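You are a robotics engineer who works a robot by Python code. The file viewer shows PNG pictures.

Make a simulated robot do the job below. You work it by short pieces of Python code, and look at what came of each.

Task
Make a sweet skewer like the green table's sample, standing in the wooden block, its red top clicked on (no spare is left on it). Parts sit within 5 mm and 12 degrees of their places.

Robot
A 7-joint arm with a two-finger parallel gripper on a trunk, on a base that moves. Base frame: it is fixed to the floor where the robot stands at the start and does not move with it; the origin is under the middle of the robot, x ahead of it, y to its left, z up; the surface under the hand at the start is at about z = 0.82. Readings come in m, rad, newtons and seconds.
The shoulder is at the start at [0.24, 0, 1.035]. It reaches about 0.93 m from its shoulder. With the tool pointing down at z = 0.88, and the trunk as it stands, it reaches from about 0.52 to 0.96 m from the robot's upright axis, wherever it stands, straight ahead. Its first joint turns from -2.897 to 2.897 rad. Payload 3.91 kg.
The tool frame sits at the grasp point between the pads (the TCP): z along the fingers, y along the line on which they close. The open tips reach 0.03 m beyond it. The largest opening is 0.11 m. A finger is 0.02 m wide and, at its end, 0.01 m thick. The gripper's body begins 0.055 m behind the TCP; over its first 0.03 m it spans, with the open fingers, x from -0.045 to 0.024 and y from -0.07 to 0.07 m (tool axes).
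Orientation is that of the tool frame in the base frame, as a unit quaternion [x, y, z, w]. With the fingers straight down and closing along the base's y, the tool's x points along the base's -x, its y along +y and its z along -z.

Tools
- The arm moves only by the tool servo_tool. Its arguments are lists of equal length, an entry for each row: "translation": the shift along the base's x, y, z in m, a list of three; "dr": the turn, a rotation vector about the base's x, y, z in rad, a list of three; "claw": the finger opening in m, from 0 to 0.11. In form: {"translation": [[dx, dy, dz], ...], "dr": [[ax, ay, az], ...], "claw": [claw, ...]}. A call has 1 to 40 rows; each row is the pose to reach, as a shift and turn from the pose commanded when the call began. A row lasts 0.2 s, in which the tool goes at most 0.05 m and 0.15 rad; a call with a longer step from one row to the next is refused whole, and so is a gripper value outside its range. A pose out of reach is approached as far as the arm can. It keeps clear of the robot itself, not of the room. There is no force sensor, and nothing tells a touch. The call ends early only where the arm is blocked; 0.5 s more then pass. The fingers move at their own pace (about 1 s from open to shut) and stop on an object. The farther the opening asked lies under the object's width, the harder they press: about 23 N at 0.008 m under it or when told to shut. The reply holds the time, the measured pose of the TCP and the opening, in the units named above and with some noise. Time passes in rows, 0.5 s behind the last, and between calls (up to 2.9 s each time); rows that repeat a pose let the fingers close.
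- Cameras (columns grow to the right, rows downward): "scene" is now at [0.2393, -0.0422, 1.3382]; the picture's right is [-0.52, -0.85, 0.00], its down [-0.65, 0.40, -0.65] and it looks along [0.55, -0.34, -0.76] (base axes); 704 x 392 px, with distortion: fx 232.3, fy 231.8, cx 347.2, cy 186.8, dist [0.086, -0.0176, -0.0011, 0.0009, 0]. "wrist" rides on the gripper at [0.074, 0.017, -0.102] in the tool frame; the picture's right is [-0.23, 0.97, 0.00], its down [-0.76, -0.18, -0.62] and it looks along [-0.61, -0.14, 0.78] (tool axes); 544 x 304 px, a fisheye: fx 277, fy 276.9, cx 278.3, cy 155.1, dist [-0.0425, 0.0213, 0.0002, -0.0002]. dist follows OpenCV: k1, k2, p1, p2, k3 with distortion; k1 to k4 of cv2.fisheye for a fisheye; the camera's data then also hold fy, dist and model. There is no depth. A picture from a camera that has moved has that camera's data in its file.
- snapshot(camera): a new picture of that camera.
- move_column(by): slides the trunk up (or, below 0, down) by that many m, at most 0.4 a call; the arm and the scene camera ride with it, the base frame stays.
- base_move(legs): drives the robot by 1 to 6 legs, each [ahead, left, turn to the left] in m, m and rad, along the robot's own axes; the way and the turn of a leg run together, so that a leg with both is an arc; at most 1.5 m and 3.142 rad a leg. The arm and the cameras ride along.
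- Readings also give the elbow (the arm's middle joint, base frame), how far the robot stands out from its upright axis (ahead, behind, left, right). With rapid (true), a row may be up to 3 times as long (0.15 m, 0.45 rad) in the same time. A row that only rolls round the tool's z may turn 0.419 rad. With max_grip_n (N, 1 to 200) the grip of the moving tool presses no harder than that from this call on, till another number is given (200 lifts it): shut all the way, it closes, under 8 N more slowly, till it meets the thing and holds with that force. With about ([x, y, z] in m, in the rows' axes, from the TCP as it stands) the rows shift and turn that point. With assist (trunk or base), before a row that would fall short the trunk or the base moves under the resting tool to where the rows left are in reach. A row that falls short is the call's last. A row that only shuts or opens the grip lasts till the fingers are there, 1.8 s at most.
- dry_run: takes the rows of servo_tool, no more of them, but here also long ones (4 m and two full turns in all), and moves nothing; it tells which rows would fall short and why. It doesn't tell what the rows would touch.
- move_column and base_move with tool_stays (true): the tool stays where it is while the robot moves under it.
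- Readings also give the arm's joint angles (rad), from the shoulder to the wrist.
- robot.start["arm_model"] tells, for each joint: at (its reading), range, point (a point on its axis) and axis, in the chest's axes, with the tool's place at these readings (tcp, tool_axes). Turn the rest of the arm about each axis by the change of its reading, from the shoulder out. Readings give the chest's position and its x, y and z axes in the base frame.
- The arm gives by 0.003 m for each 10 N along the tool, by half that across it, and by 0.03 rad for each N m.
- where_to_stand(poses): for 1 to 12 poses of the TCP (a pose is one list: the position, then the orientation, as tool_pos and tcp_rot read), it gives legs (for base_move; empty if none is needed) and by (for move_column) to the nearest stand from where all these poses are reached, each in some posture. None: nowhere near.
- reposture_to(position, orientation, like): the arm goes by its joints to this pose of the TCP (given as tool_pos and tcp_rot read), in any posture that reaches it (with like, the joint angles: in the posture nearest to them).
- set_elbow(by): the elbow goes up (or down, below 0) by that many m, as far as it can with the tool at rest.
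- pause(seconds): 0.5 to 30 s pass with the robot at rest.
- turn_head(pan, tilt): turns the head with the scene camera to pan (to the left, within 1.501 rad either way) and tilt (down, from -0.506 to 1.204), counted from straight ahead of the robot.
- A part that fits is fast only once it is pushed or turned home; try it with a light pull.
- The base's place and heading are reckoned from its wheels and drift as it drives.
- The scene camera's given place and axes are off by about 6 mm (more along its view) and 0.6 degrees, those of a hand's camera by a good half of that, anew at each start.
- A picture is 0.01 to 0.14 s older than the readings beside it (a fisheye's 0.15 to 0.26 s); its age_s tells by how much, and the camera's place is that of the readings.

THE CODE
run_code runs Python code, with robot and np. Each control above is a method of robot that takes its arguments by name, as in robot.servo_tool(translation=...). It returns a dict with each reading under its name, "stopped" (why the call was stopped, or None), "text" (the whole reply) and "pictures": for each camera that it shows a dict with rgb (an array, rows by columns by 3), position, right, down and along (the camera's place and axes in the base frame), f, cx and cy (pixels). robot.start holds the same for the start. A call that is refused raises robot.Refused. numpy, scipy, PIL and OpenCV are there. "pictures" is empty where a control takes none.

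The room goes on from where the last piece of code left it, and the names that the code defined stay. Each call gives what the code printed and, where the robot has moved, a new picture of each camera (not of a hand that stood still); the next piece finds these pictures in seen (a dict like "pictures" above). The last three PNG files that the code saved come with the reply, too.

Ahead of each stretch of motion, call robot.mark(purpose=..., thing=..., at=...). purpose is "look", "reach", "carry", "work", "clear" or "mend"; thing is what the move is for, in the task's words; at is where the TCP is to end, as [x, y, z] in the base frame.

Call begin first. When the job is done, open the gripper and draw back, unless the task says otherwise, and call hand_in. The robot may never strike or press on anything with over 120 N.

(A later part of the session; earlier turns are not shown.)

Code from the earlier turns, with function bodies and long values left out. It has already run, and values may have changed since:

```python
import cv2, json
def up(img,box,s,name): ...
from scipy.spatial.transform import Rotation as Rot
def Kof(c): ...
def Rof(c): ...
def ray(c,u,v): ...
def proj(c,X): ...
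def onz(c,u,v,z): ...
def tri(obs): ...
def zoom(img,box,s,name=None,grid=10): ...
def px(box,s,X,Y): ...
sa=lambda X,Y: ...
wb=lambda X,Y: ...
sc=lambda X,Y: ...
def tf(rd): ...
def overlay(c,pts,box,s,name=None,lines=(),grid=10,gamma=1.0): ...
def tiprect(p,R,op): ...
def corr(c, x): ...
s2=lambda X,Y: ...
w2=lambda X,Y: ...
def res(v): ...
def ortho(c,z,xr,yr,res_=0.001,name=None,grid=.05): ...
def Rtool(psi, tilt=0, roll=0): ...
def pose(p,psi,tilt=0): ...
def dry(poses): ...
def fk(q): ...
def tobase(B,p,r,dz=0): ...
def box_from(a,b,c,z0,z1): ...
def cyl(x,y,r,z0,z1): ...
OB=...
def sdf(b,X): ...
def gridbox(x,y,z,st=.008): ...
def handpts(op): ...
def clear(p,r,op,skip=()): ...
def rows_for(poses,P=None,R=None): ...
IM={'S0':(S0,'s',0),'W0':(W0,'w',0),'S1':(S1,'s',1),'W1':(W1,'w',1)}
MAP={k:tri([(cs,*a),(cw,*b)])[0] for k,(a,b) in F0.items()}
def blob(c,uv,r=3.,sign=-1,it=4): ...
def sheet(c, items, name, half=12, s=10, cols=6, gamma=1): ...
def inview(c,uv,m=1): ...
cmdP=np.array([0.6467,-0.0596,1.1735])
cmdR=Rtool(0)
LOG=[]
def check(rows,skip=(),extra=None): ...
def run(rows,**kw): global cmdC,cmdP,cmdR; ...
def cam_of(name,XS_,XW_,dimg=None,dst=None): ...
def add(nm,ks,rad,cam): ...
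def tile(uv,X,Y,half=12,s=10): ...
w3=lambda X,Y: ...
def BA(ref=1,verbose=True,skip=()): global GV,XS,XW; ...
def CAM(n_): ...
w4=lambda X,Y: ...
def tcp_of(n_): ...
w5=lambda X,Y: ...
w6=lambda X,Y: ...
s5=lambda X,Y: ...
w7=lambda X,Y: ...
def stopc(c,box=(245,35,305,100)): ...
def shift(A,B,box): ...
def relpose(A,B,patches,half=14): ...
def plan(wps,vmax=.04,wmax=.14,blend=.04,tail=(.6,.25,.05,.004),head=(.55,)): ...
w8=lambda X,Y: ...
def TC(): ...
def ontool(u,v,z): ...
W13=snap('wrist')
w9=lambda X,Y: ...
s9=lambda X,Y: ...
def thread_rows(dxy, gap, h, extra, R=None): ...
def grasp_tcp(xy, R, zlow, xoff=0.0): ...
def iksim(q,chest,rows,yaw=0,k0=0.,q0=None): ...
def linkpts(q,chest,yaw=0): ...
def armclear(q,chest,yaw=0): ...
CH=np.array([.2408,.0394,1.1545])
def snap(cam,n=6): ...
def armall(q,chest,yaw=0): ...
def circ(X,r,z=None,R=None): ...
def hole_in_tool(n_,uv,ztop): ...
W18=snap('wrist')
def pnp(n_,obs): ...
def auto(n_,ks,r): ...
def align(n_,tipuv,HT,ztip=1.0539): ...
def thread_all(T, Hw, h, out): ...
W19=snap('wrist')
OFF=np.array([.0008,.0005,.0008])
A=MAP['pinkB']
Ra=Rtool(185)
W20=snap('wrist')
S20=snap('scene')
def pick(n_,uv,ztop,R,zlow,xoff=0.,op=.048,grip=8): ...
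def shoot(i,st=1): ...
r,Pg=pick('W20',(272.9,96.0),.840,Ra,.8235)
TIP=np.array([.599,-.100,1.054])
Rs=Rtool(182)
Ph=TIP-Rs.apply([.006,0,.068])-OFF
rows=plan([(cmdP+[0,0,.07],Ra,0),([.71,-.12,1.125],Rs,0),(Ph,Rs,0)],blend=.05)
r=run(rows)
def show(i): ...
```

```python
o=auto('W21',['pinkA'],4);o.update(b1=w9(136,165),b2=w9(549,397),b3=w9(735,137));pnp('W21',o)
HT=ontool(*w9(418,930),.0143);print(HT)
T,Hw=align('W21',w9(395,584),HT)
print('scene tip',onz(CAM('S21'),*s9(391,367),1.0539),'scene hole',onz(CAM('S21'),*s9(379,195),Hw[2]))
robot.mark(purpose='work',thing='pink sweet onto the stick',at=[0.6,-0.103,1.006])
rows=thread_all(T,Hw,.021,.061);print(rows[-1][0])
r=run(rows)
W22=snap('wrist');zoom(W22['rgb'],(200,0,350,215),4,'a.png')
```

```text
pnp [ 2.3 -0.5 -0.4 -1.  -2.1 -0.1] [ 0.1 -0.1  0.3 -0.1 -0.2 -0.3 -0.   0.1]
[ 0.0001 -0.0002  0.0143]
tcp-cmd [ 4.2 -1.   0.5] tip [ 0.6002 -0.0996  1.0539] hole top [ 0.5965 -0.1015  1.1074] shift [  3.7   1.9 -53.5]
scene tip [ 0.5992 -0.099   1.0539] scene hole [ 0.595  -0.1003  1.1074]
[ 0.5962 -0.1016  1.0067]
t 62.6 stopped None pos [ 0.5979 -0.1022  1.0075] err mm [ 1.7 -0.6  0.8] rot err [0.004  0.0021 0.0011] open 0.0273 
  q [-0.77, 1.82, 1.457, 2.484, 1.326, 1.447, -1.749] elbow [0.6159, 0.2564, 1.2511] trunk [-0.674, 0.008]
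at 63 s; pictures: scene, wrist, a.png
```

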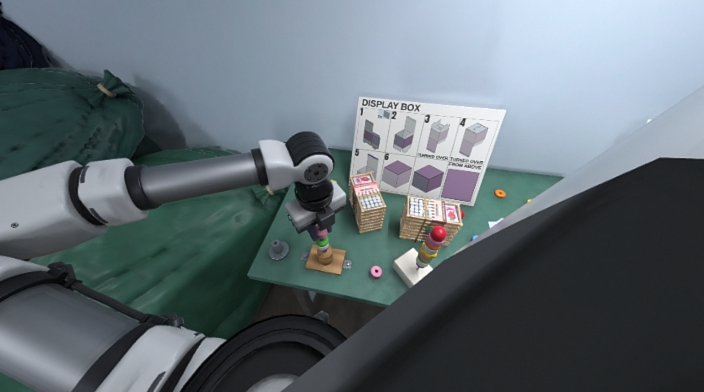

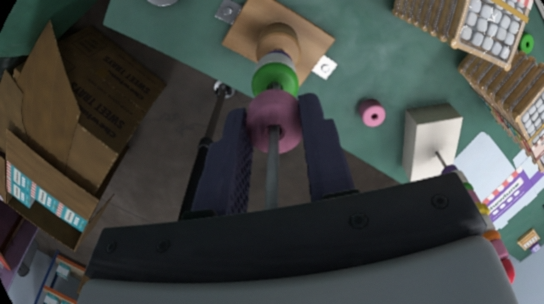

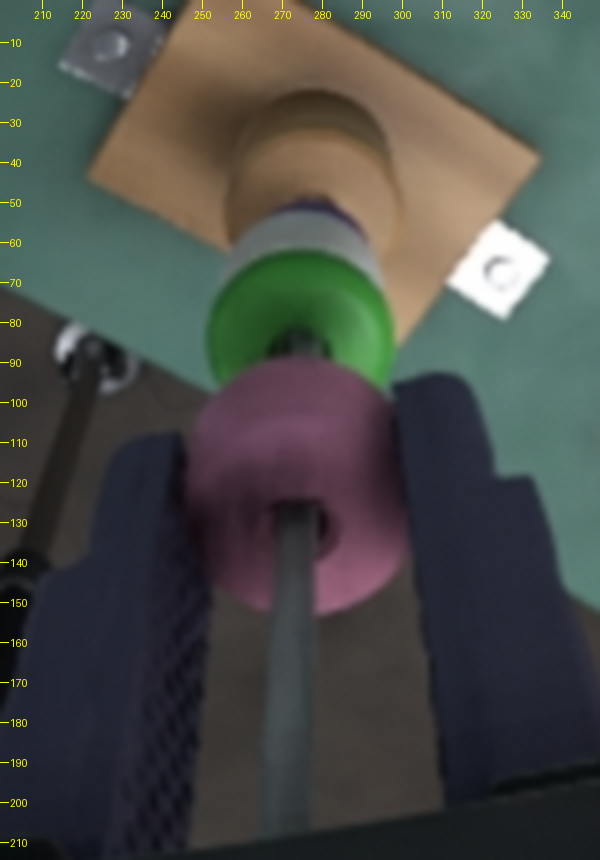

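```python
Y=MAP['yellowA']
def petals(n_,X,z):
    c=CAM(n_);a=np.radians(np.arange(0,360,3));rr=np.arange(.008,.025,.0002);out=[]
    img=c['rgb'].astype(np.float32);yel=np.clip(np.minimum(img[...,0],img[...,1])-img[...,2],0,None)
    for t in a:
        q=proj(c,np.c_[X[0]+rr*np.cos(t),X[1]+rr*np.sin(t),np.full(len(rr),z)]).astype(np.float32)
        v=cv2.remap(yel,q[None,:,0],q[None,:,1],cv2.INTER_LINEAR)[0];out.append(rr[0]+.0002*(v>.6*v[:10].mean()).sum())
    out=np.array(out)
    for k in(5,6,7):
        f=(out*np.exp(1j*k*a)).mean();print(n_,k,'amp mm',round(2000*abs(f),2),'petal at',round(np.degrees(np.angle(f))/k,1),'mean r',out.mean().round(4))
petals('W20',Y,.831);petals('W16',Y,.831)
ortho(CAM('W20'),.831,(Y[0]-.03,Y[0]+.03),(Y[1]-.03,Y[1]+.03),.0001,'a.png',grid=.01)
zoom(W18['rgb'],(385,80,465,185),9,'b.png');zoom(W13['rgb'],(405,100,485,200),9,'c.png')
for psi in range(180,270,10):
    print(psi,[clear(grasp_tcp(Y[:2],Rtool(psi,t),.8215),Rtool(psi,t),.052) for t in(0,5,8)])
```

```text
W20 5 amp mm 0.5 petal at -5.7 mean r 0.017
W20 6 amp mm 0.75 petal at -27.9 mean r 0.017
W20 7 amp mm 0.49 petal at -20.1 mean r 0.017
W16 5 amp mm 0.1 petal at 21.5 mean r 0.0172
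W16 6 amp mm 1.1 petal at -28.3 mean r 0.0172
W16 7 amp mm 0.12 petal at 21.3 mean r 0.0172
180 [(0.022, 'card'), (0.023, 'card'), (0.022, 'card')]
190 [(0.021, 'card'), (0.022, 'card'), (0.023, 'card')]
200 [(0.017, 'card'), (0.019, 'card'), (0.02, 'card')]
210 [(0.012, 'card'), (0.014, 'card'), (0.017, 'card')]
220 [(0.009, 'card'), (0.017, 'card'), (0.021, 'card')]
230 [(0.018, 'card'), (0.026, 'card'), (0.03, 'card')]
240 [(0.018, 'stackA'), (0.024, 'stackA'), (0.028, 'stackA')]
250 [(0.02, 'stackA'), (0.022, 'stackA'), (0.024, 'stackA')]
260 [(0.027, 'stackA'), (0.027, 'stackA'), (0.027, 'stackA')]
at 63 s; pictures: a.png, b.png, c.png
```

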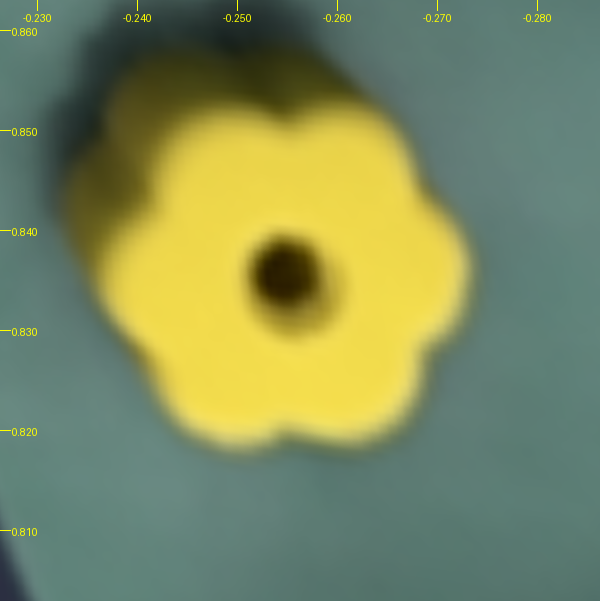

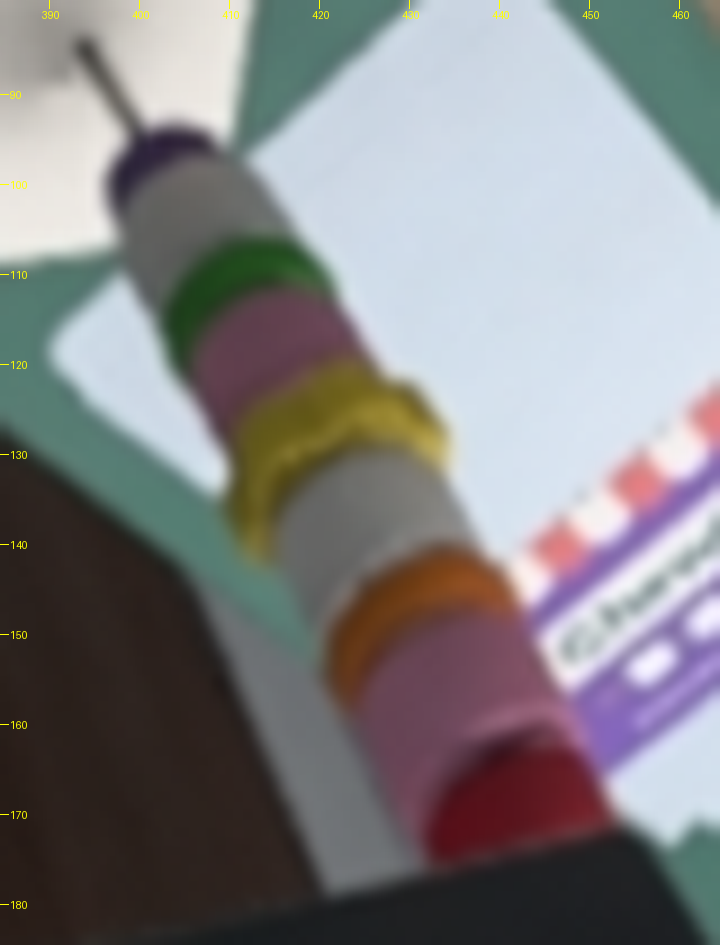

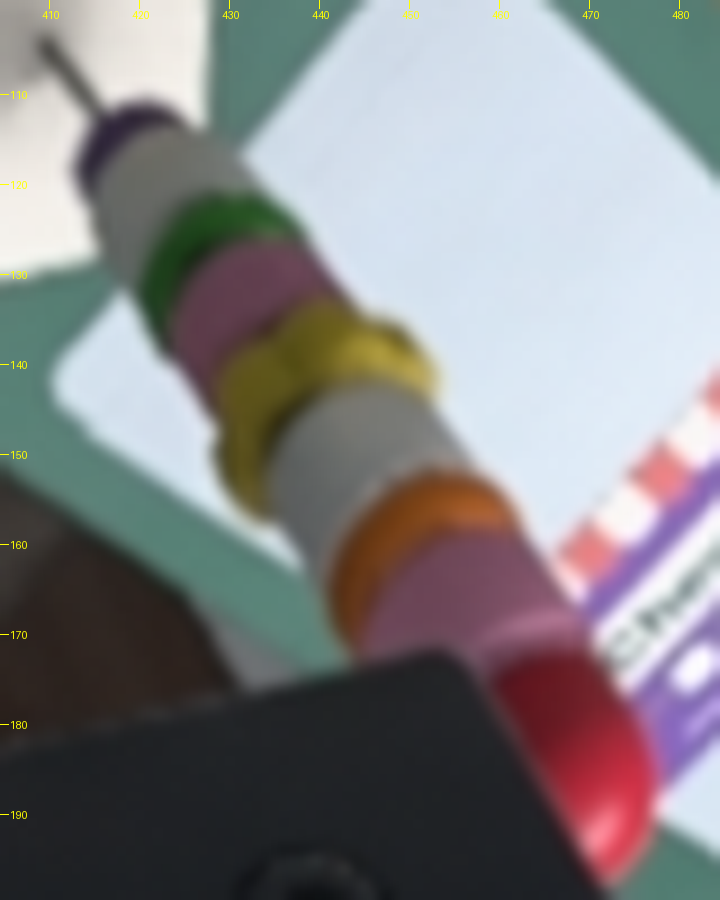

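```python
def handpts(op):
    hy=max(.058,op/2+.018)
    L=[gridbox((-.01,.01),(op/2,op/2+.016),(-.055,.03)),gridbox((-.01,.01),(-op/2-.016,-op/2),(-.055,.03)),
       gridbox((-.027,.027),(-hy,hy),(-.12,-.055)),gridbox((-.046,-.02),(-.032,.032),(-.12,-.055)),gridbox((.024,.1),(-.008,.042),(-.145,-.085))]
    a=np.linspace(0,2*np.pi,20);L+=[np.c_[.048*np.cos(a),.048*np.sin(a),np.full(20,z)] for z in np.arange(-.26,-.12,.01)]
    return np.concatenate(L)
robot.mark(purpose='clear',thing='pink sweet',at=cmdP.round(3).tolist())
r=run([(cmdP,cmdR,.052)])
Ra=Rtool(212)
robot.mark(purpose='reach',thing='yellow flower sweet',at=[float(Y[0]),float(Y[1]),0.851])
rows=plan([([.635,-.101,1.035],Rtool(183),.052),([.80,-.2,1.02],Rtool(207),.052),([Y[0],Y[1],.89]-OFF,Ra,.052)],blend=.03)
print(check(rows),clear([Y[0],Y[1],.851],Ra,.052))
r=run(rows)
W23,S23=shoot(23)
overlay(CAM('W23'),[Y],(235,50,315,130),10,'a.png',[circ(Y,.0185),circ(Y,.005)])
zoom(S23['rgb'],(285,185,365,275),10,'b.png')
```

```text
t 63.4 stopped None pos [ 0.5979 -0.1022  1.0076] err mm [ 1.7 -0.6  0.9] rot err [0.004  0.0021 0.0011] open 0.0524 
  q [-0.77, 1.82, 1.457, 2.484, 1.326, 1.447, -1.749] elbow [0.6126, 0.257, 1.251] trunk [-0.674, 0.008]
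(14, 'min clearance', (0.016, 'skewer'), 'row', 0, 'every row is in reach') (0.02, 'card')
t 66.3 stopped None pos [ 0.832  -0.2568  0.8899] err mm [-0.3 -0.   0.7] rot err [0.0014 0.0025 0.0028] open 0.0524 
  q [-0.176, 1.63, 1.805, 1.484, 1.487, 1.347, -1.85] elbow [0.7003, 0.0712, 1.1739] trunk [-0.674, 0.008]
at 66 s; pictures: scene, wrist, a.png, b.png
```

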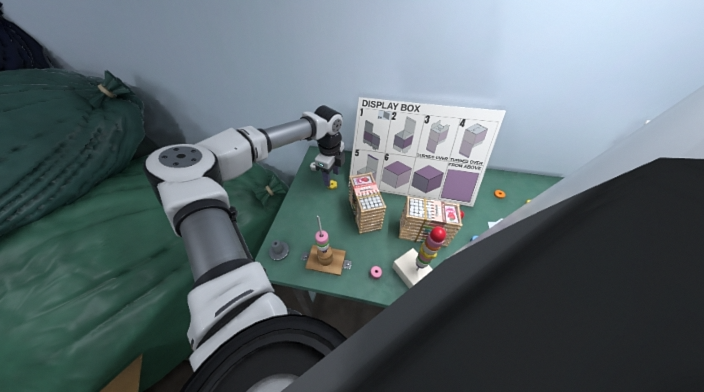

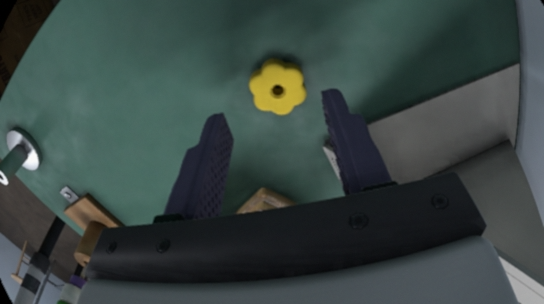

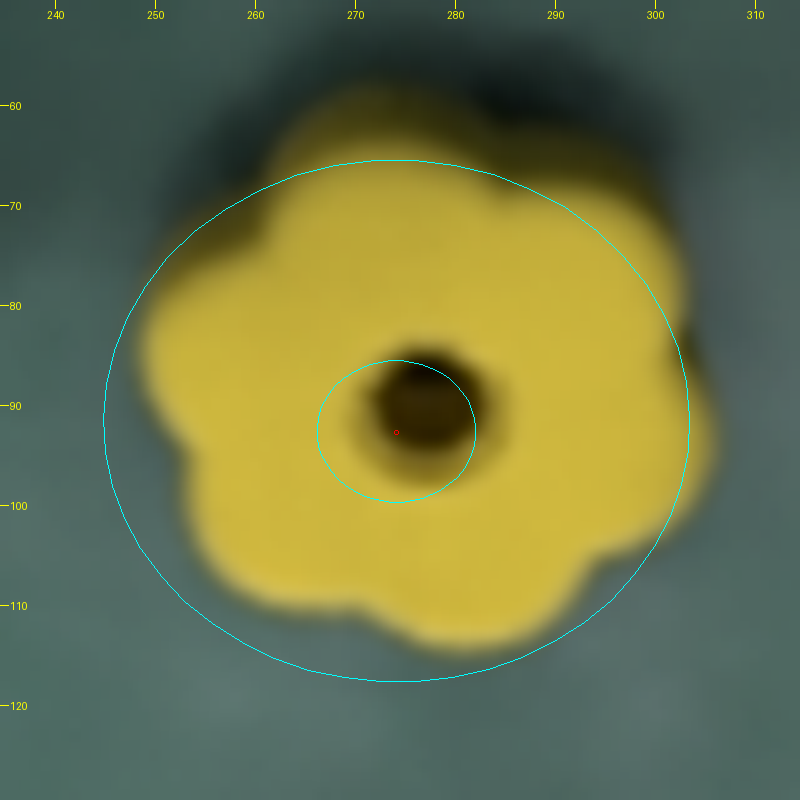

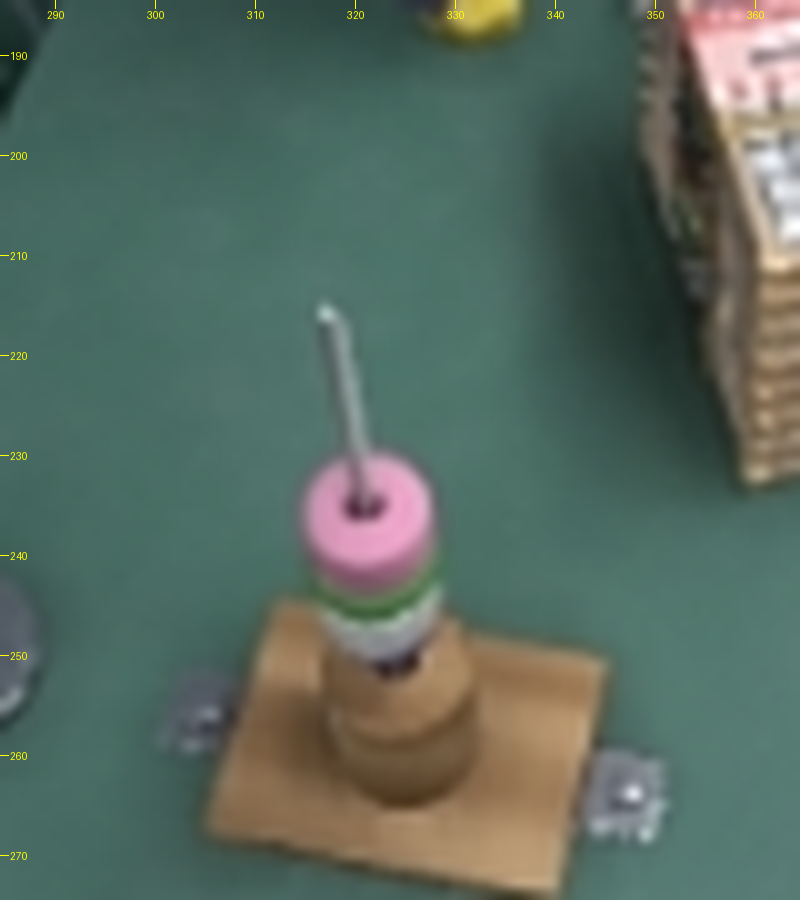

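```python
r,Pg=pick('W23',(277.4,90.9),.832,Ra,.8215,op=.052)
ZT=Pg[2]-.832
assert .029<r['opening']<.038
TIP=np.array([.5995,-.0995,1.054]);Rs=Rtool(182);Ph=TIP-Rs.apply([.006,0,.068])-OFF
robot.mark(purpose='carry',thing='yellow flower sweet',at=[0.6,-0.103,1.002])
rows=plan([(cmdP+[0,0,.04],Ra,0),(cmdP+[-.005,.03,.14],Rtool(208),0),([.70,-.135,1.125],Rtool(188),0),(Ph,Rs,0)],blend=.04)
print(check(rows))
r=run(rows)
W24,S24=shoot(24);show(24);print(ZT)
```

```text
part [ 0.8349 -0.2578  0.832 ] grasp [ 0.8343 -0.2575  0.8503] (0.02, 'card')
t 69.0 stopped None pos [ 0.8338 -0.2568  0.8512] err mm [-0.5  0.7  0.9] rot err [0.0033 0.003  0.0008] open 0.036 
  q [-0.159, 1.578, 1.85, 1.449, 1.529, 1.3, -1.843] elbow [0.7021, 0.0649, 1.1527] trunk [-0.674, 0.008]
(16, 'min clearance', (0.023, 'card'), 'row', 0, 'every row is in reach')
t 72.5 stopped None pos [ 0.5941 -0.1005  1.1215] err mm [ 1.4 -0.3  0.3] rot err [ 0.     -0.002  -0.0029] open 0.036 
  q [-0.81, 1.911, 1.129, 2.381, 1.021, 1.606, -1.693] elbow [0.5912, 0.2589, 1.2944] trunk [-0.674, 0.008]
0.019500000000000073
at 73 s; pictures: scene, wrist, a.png, b.png
```

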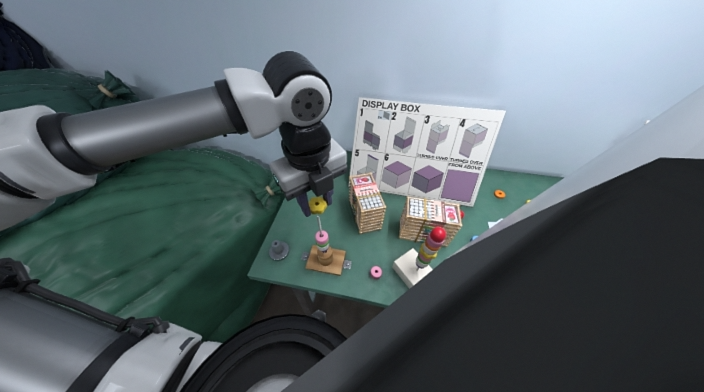

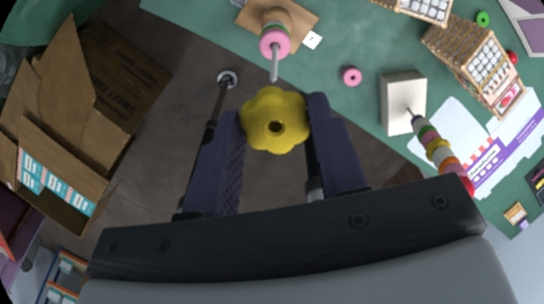

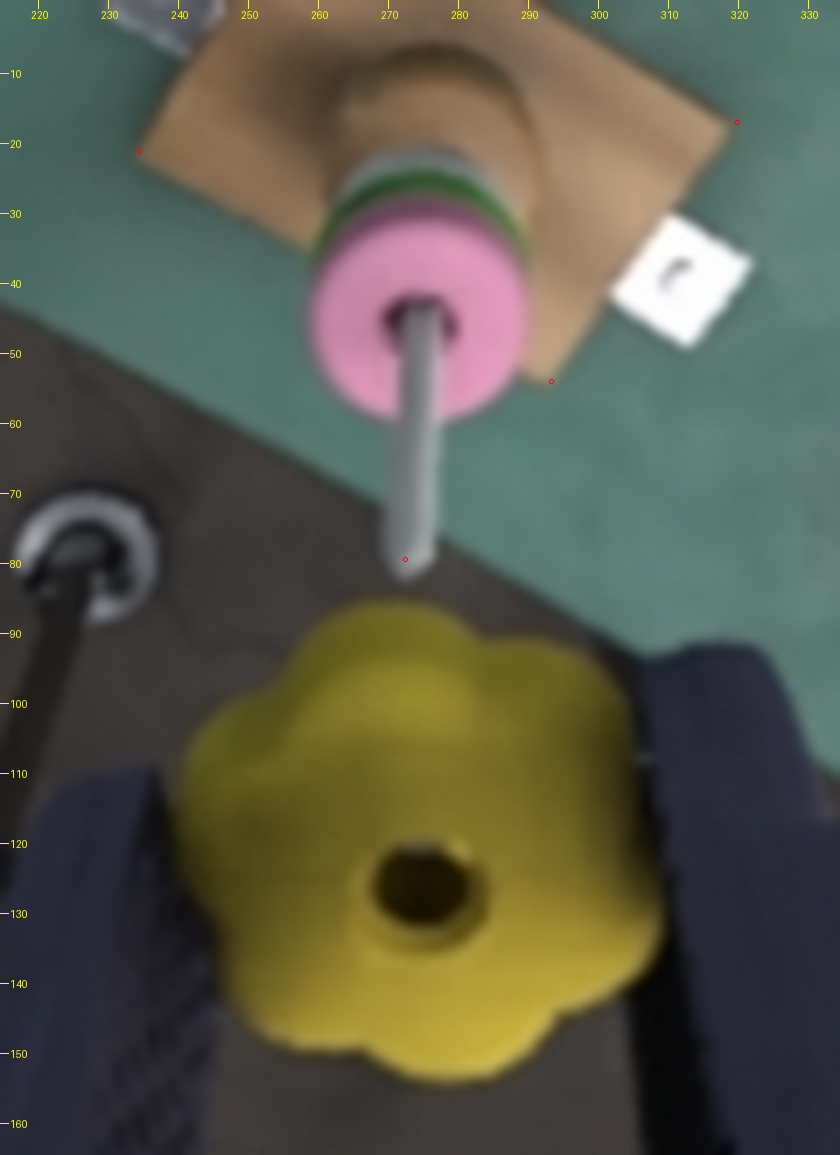

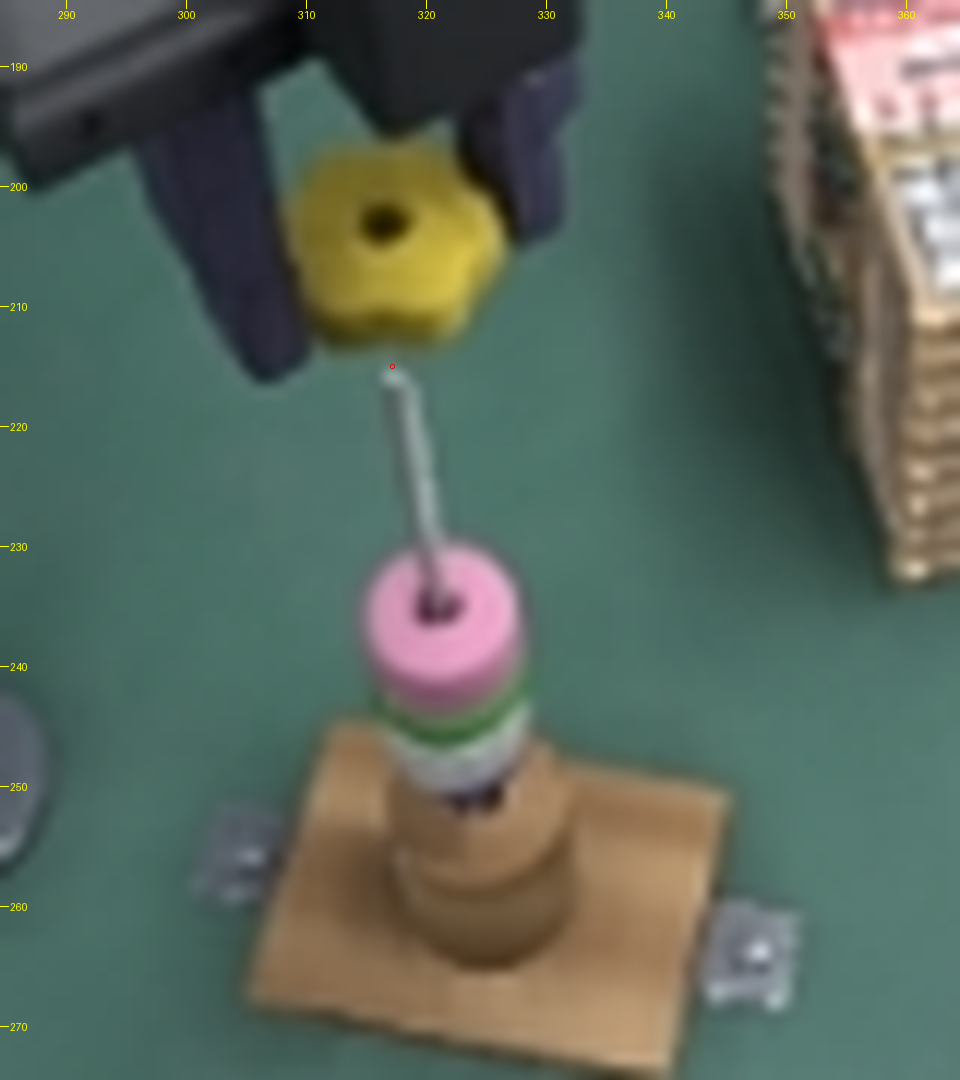

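```python
o=auto('W24',['pinkA'],4);o.update(b1=w9(135,157),b2=w9(550,386),b3=w9(735,127));pnp('W24',o)
HT=ontool(*w9(421,895),ZT);print(HT)
T,Hw=align('W24',w9(405,574),HT)
print('scene tip',onz(CAM('S24'),*s9(394,376),1.0539),'scene hole',onz(CAM('S24'),*s9(381,225),Hw[2]))
print('pink top',tri([(CAM('W24'),*w9(420,326)),(CAM('S24'),*s9(438,609))]))
robot.mark(purpose='work',thing='yellow flower sweet onto the stick',at=[0.6,-0.103,1.005])
rows=thread_all(T,Hw,.013,.068);print(rows[-1][0])
r=run(rows)
W25=snap('wrist');zoom(W25['rgb'],(200,0,350,215),4,'a.png')
```

```text
pnp [ 0.6 -0.6 -0.1 -0.9 -0.9  0.4] [ 0.3 -0.1  0.2 -0.1 -0.3  0.  -0.1 -0. ]
[-0.0004 -0.0001  0.0195]
tcp-cmd [ 1.2 -0.3  0.2] tip [ 0.5987 -0.0998  1.0539] hole top [ 0.5935 -0.1005  1.1019] shift [  5.2   0.7 -48. ]
scene tip [ 0.5978 -0.0988  1.0539] scene hole [ 0.594  -0.0996  1.1019]
pink top (array([ 0.5988, -0.1004,  0.9683]), [[-0.3, -0.0], [0.1, -0.0]])
[ 0.5993 -0.1022  1.0052]
t 75.3 stopped None pos [ 0.5997 -0.1016  1.0046] err mm [ 0.4  0.6 -0.6] rot err [-0.     -0.     -0.0009] open 0.036 
  q [-0.771, 1.813, 1.473, 2.484, 1.344, 1.436, -1.744] elbow [0.6162, 0.2599, 1.2509] trunk [-0.674, 0.008]
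at 75 s; pictures: scene, wrist, a.png
```

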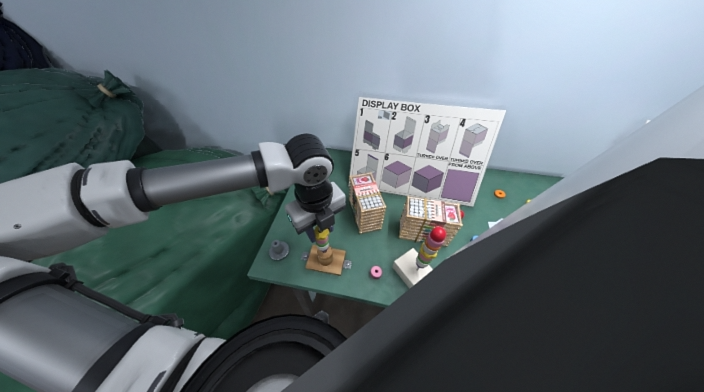

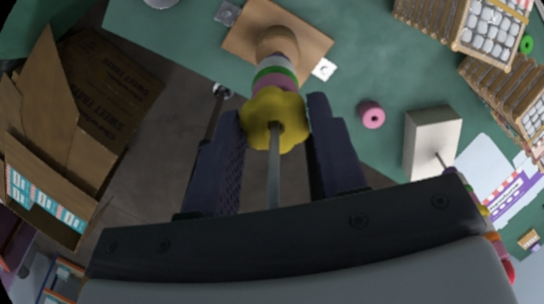

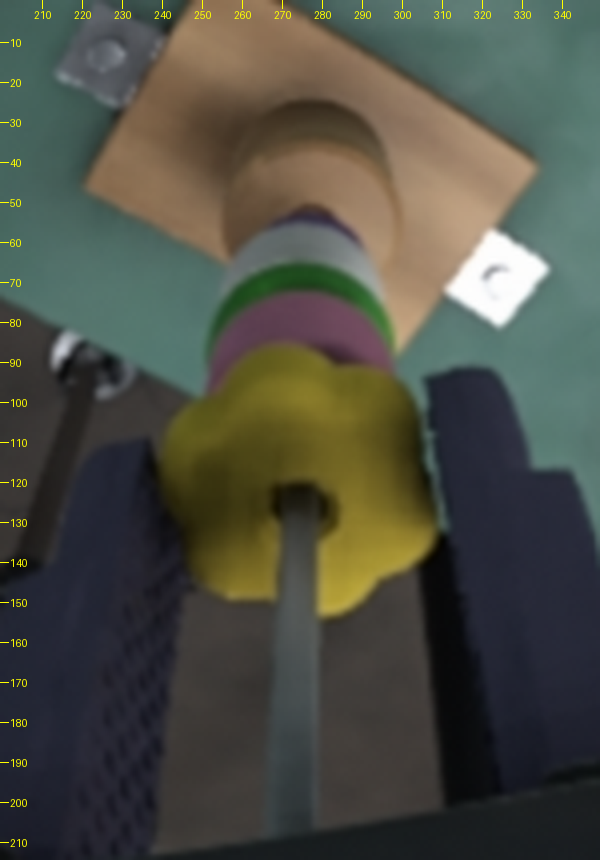

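```python
robot.mark(purpose='clear',thing='yellow flower sweet',at=cmdP.round(3).tolist())
r=run([(cmdP,cmdR,.054)])
OB['stack']=cyl(.5995,-.102,.019,.82,.982)
A=MAP['whiteB'];Ra=Rtool(210)
robot.mark(purpose='reach',thing='second white sweet',at=[float(A[0]),float(A[1]),0.853])
rows=plan([([.605,-.102,1.025],Rtool(182),.054),([.64,-.104,1.045],Rtool(183),.054),([.91,-.225,1.0],Rtool(208),.048),([A[0],A[1],.895]-OFF,Ra,.048)],blend=.02)
print(check(rows),clear([A[0],A[1],.851],Ra,.048))
qs=iksim(r['joint angles'],CH+[0,0,.004],rows+[([A[0],A[1],.853],Ra,0)]);print([armall(q,CH) for q in qs[-3:]])
r=run(rows)
W26,S26=shoot(26)
overlay(CAM('W26'),[A],(235,50,315,130),10,'a.png',[circ(A,.015),circ(A,.005)])
zoom(S26['rgb'],(285,185,365,275),10,'b.png')
```

```text
t 76.1 stopped None pos [ 0.5999 -0.1017  1.0047] err mm [ 0.6  0.5 -0.5] rot err [-0.     -0.     -0.0009] open 0.0541 
  q [-0.771, 1.813, 1.473, 2.484, 1.344, 1.436, -1.744] elbow [0.6162, 0.2599, 1.2509] trunk [-0.674, 0.008]
(16, 'min clearance', (0.013, 'stack'), 'row', 0, 'every row is in reach') (0.055, 'wall')
[{'wall': 0.068}, {'wall': 0.068}, {'wall': 0.068}]
t 79.6 stopped None pos [ 0.9473 -0.2449  0.8941] err mm [ 0.  -0.  -0.1] rot err [-0.0025  0.0014  0.0028] open 0.0477 
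  q [-0.03, 1.576, 1.77, 0.953, 1.449, 1.412, -1.44] elbow [0.7009, 0.0147, 1.1529] trunk [-0.674, 0.008]
at 80 s; pictures: scene, wrist, a.png, b.png
```

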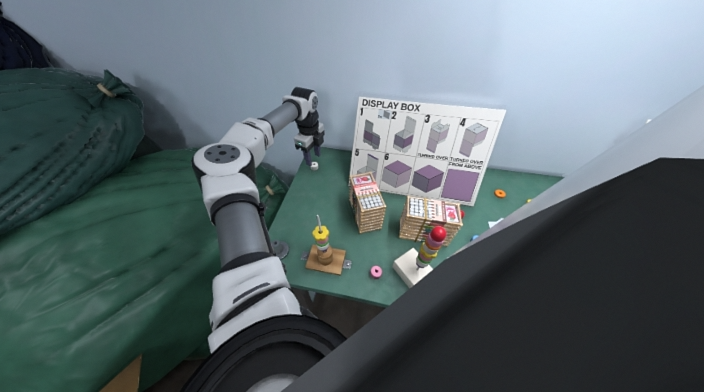

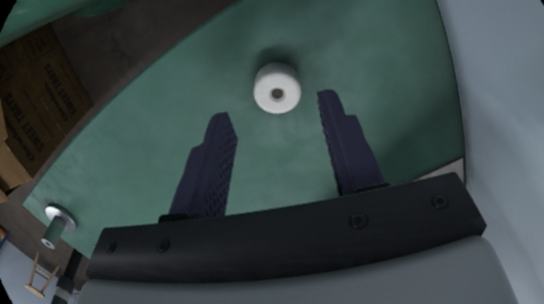

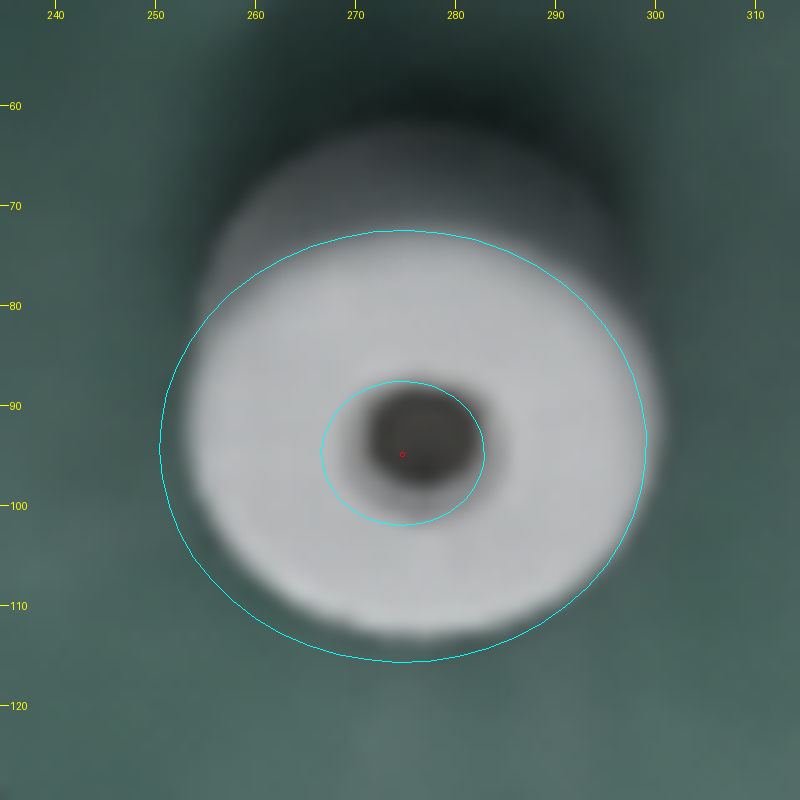

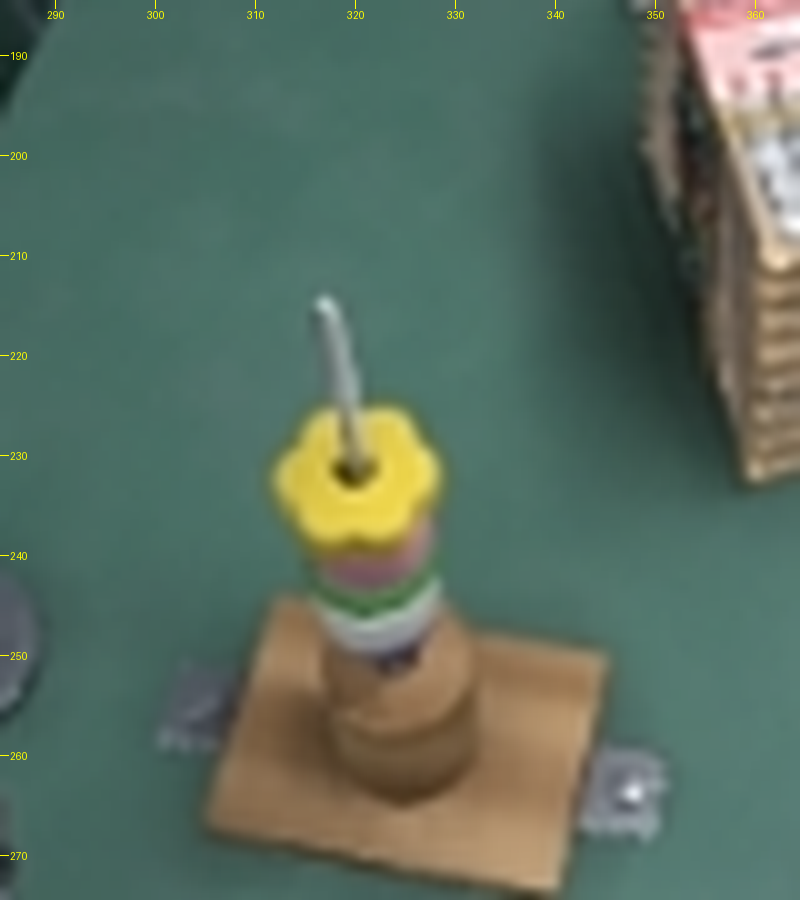

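```python
r,Pg=pick('W26',(276.7,94.3),.8405,Ra,.8235)
ZT=Pg[2]-.8405
assert .026<r['opening']<.031
TIP=np.array([.5995,-.0995,1.054]);Rs=Rtool(182);Ph=TIP-Rs.apply([.006,0,.068])-OFF
robot.mark(purpose='carry',thing='second white sweet',at=[0.6,-0.103,1.018])
rows=plan([(cmdP+[0,0,.06],Ra,0),([.72,-.14,1.125],Rtool(188),0),(Ph,Rs,0)],blend=.05)
print(check(rows))
r=run(rows)
W27,S27=shoot(27);show(27);print(ZT)
```

```text
part [ 0.9489 -0.2454  0.8405] grasp [ 0.9488 -0.2457  0.8527] (0.054, 'wall')
t 82.2 stopped None pos [ 0.9478 -0.2454  0.8526] err mm [-1.   0.3 -0.1] rot err [-0.001   0.0039  0.0028] open 0.0286 
  q [-0.003, 1.515, 1.796, 0.901, 1.471, 1.361, -1.419] elbow [0.6997, 0.009, 1.1333] trunk [-0.674, 0.008]
(17, 'min clearance', (0.036, 'skewer'), 'row', 14, 'every row is in reach')
t 85.9 stopped None pos [ 0.5929 -0.0999  1.1212] err mm [ 0.2  0.3 -0. ] rot err [0.004  0.0001 0.0051] open 0.0286 
  q [-0.815, 1.925, 1.129, 2.377, 1.012, 1.6, -1.691] elbow [0.5902, 0.2603, 1.2995] trunk [-0.674, 0.008]
0.013000000000000012
at 86 s; pictures: scene, wrist, a.png, b.png
```

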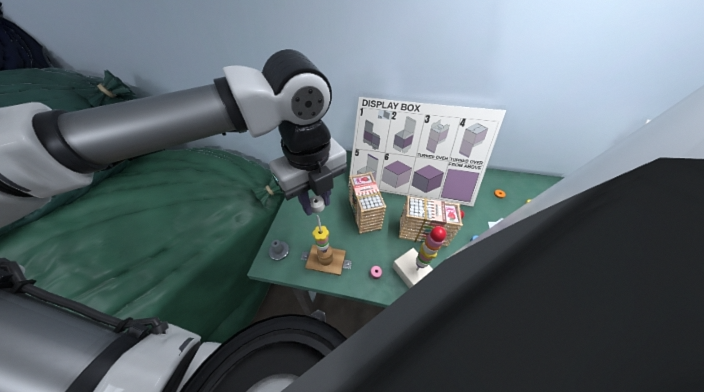

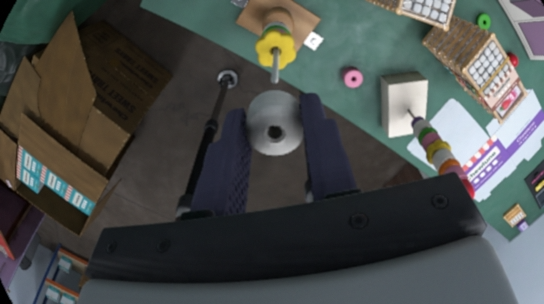

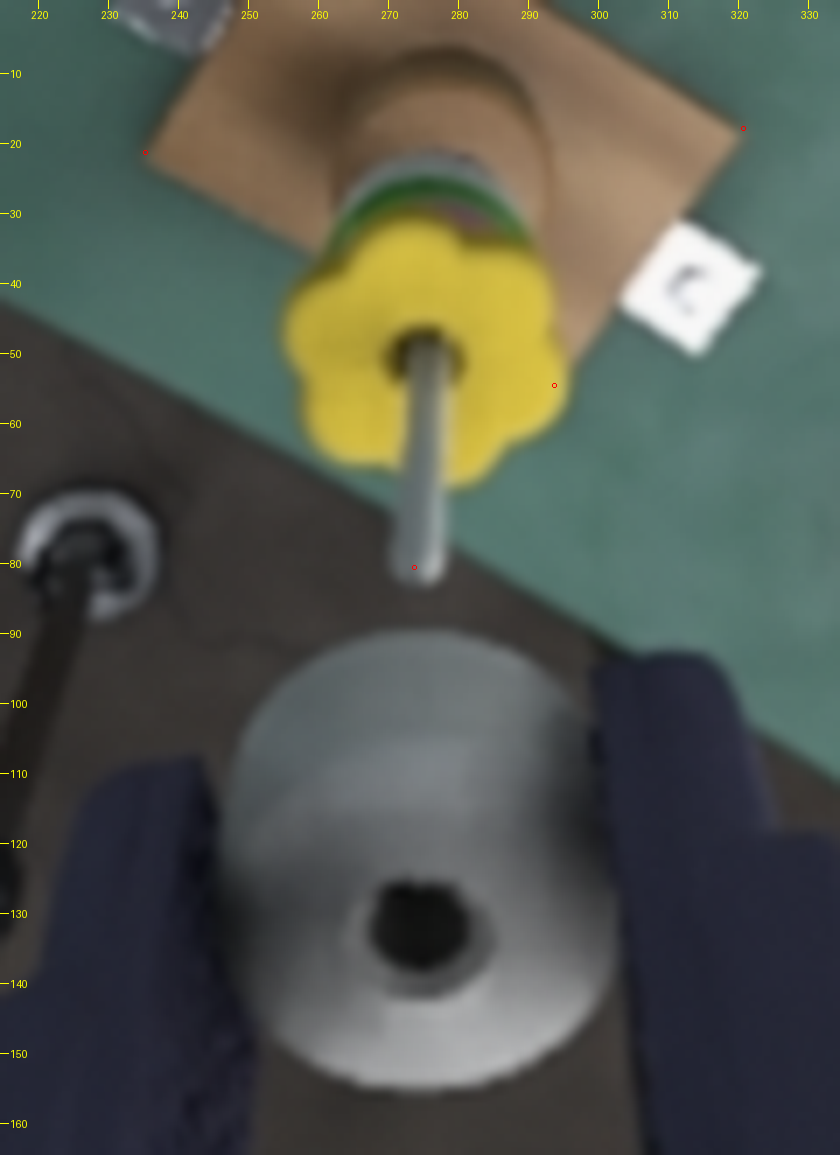

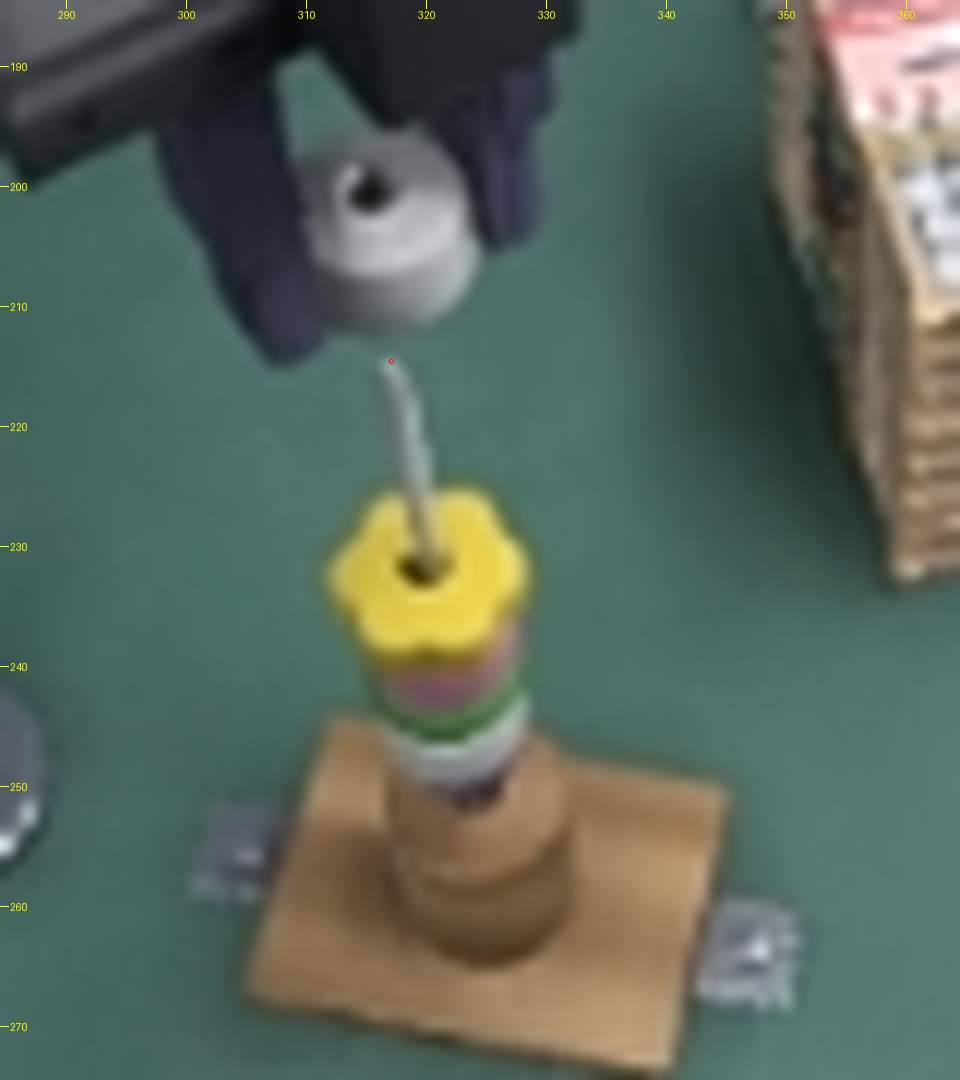

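```python
o=auto('W27',['pinkA'],4);o.update(b1=w9(143,161),b3=w9(745,133));pnp('W27',o)
HT=ontool(*w9(421,937),.0125);print(HT)
T,Hw=align('W27',w9(416,580),HT)
print('scene tip',onz(CAM('S27'),*s9(391,366),1.0539),'scene hole',onz(CAM('S27'),*s9(367,195),Hw[2]))
print('yellow top',tri([(CAM('W27'),*w9(424,360)),(CAM('S27'),*s9(424,571))]))
robot.mark(purpose='work',thing='second white sweet onto the stick',at=[0.6,-0.103,1.017])
rows=thread_all(T,Hw,.0215,.0495);print(rows[-1][0])
r=run(rows)
W28=snap('wrist');zoom(W28['rgb'],(200,0,350,215),4,'a.png')
```

```text
pnp [ 0.8 -0.2 -0.6 -0.4 -1.4 -0.2] [-0.  -0.2  0.3 -0.3 -0.2  0.2]
[0.0006 0.0002 0.0125]
tcp-cmd [2.6 0.5 0. ] tip [ 0.5994 -0.0996  1.0539] hole top [ 0.596  -0.0998  1.1087] shift [  3.4   0.2 -54.8]
scene tip [ 0.5987 -0.0989  1.0539] scene hole [ 0.5943 -0.0982  1.1087]
yellow top (array([ 0.5993, -0.0994,  0.9817]), [[-0.6, -0.0], [0.2, -0.1]])
[ 0.5971 -0.1028  1.0169]
t 88.8 stopped None pos [ 0.597  -0.1014  1.0162] err mm [-0.1  1.4 -0.7] rot err [ 0.004  -0.0019 -0.0009] open 0.0286 
  q [-0.775, 1.838, 1.431, 2.48, 1.297, 1.449, -1.738] elbow [0.6112, 0.2578, 1.261] trunk [-0.674, 0.008]
at 89 s; pictures: scene, wrist, a.png
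```

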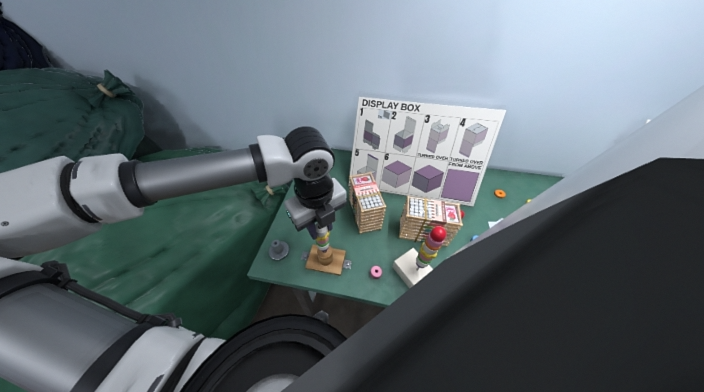

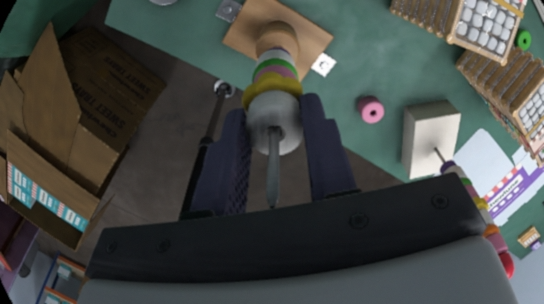

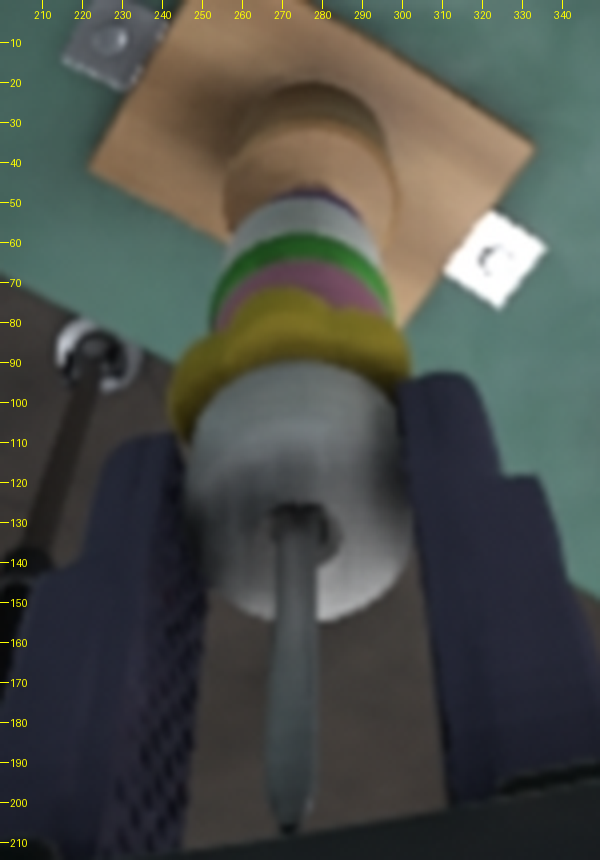

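```python
# red top: triangulate from the views that saw it
print('red',tri([(CAM('S0'),437.6,172.8),(CAM('W24'),513.5,58),(CAM('W18'),502.5,43)]))
zoom(W18['rgb'],(470,10,544,80),10,'a.png');zoom(W24['rgb'],(470,20,544,90),10,'b.png')
OB['stack']=cyl(.5995,-.102,.019,.82,1.04)
O=MAP['orange'];PA=MAP['pinkA'];RD=np.array([.501,-.531,.835])
def simstand(S,yaw):
    yw=np.radians(yaw);ch=np.array([S[0]-.1*np.cos(yw),S[1]-.1*np.sin(yw),1.1585])
    q=np.array(LOG[-1][2]['joint angles'],float);q[0]+=yw
    hov=np.array([.6,-.103,1.13])
    q=iksim(q,ch,[(hov,Rtool(180),0)]*2,yw)[-1];out={}
    for nm,X,psi in[('orange',O,60),('pinkA',PA,120),('red',RD,95)]:
        rows=[(np.r_[hov[:2]*.5+X[:2]*.5,1.14],Rtool(90+psi/2),0),(np.r_[X[:2],1.1],Rtool(psi),0),(np.r_[X[:2],.97],Rtool(psi),0),(np.r_[X[:2],.852],Rtool(psi),0)]
        qs=iksim(q,ch,rows,yw);e=np.linalg.norm(Rot.from_euler('z',yw).apply(fk(qs[-1])[0])+ch-rows[-1][0])
        out[nm]=(min(armclear(x,ch,yw) for x in qs),round(qs[-1][3],2),round(qs[-1][0],2),round(e,3))
    return out
for S in[(.22,-.12),(.2,-.16),(.24,-.08),(.18,-.2),(.2,-.25)]:
    print(S,simstand(S,-30))
for nm,X,zl in[('orange',O,.8205),('pinkA',PA,.8235),('red',RD,.825)]:
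    print(nm,' '.join('%d:%d'%(psi,1000*min(clear(grasp_tcp(X[:2],Rtool(psi),zl)+[0,0,h],Rtool(psi),.046)[0] for h in(0,.05,.1,.15))) for psi in range(0,280,10)))
```

```text
red (array([ 0.5049, -0.5381,  0.8307]), [[0.5, -0.5], [-1.4, -0.9], [0.3, 0.7]])
(0.22, -0.12) {'orange': ((0.003, 'sample'), np.float64(1.0), np.float64(0.12), np.float64(0.0)), 'pinkA': ((0.02, 'sample'), np.float64(2.47), np.float64(-1.51), np.float64(0.0)), 'red': ((0.028, 'skewer'), np.float64(1.78), np.float64(-0.43), np.float64(0.0))}
(0.2, -0.16) {'orange': ((0.004, 'sample'), np.float64(1.17), np.float64(-0.02), np.float64(0.0)), 'pinkA': ((0.015, 'sample'), np.float64(2.44), np.float64(-1.65), np.float64(0.0)), 'red': ((0.029, 'stack'), np.float64(1.85), np.float64(-0.56), np.float64(0.0))}
(0.24, -0.08) {'orange': ((-0.001, 'sample'), np.float64(0.76), np.float64(0.29), np.float64(0.0)), 'pinkA': ((0.025, 'stack'), np.float64(2.49), np.float64(-1.35), np.float64(0.0)), 'red': ((0.029, 'skewer'), np.float64(1.69), np.float64(-0.31), np.float64(0.0))}
(0.18, -0.2) {'orange': ((0.004, 'sample'), np.float64(1.31), np.float64(-0.15), np.float64(0.0)), 'pinkA': ((0.011, 'sample'), np.float64(2.39), np.float64(-1.76), np.float64(0.0)), 'red': ((0.032, 'stack'), np.float64(1.91), np.float64(-0.68), np.float64(0.0))}
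(0.2, -0.25) {'orange': ((0.013, 'sample'), np.float64(1.56), np.float64(-0.29), np.float64(0.0)), 'pinkA': ((0.007, 'sample'), np.float64(2.43), np.float64(-1.97), np.float64(0.0)), 'red': ((0.032, 'stack'), np.float64(2.08), np.float64(-0.81), np.float64(0.0))}
orange 0:30 10:34 20:35 30:37 40:42 50:42 60:38 70:35 80:34 90:31 100:28 110:27 120:23 130:21 140:19 150:14 160:13 170:15 180:15 190:5 200:-3 210:-4 220:-4 230:-4 240:-4 250:-4 260:5 270:17
pinkA 0:13 10:13 20:17 30:17 40:1 50:-10 60:-12 70:-15 80:-14 90:-3 100:9 110:19 120:19 130:18 140:16 150:13 160:12 170:14 180:13 190:13 200:17 210:21 220:16 230:15 240:10 250:12 260:27 270:26
red 0:7 10:6 20:4 30:4 40:13 50:10 60:10 70:14 80:17 90:19 100:18 110:15 120:10 130:10 140:15 150:5 160:4 170:5 180:7 190:6 200:4 210:4 220:13 230:15 240:15 250:-2 260:-7 270:-7
at 89 s; pictures: a.png, b.png
```

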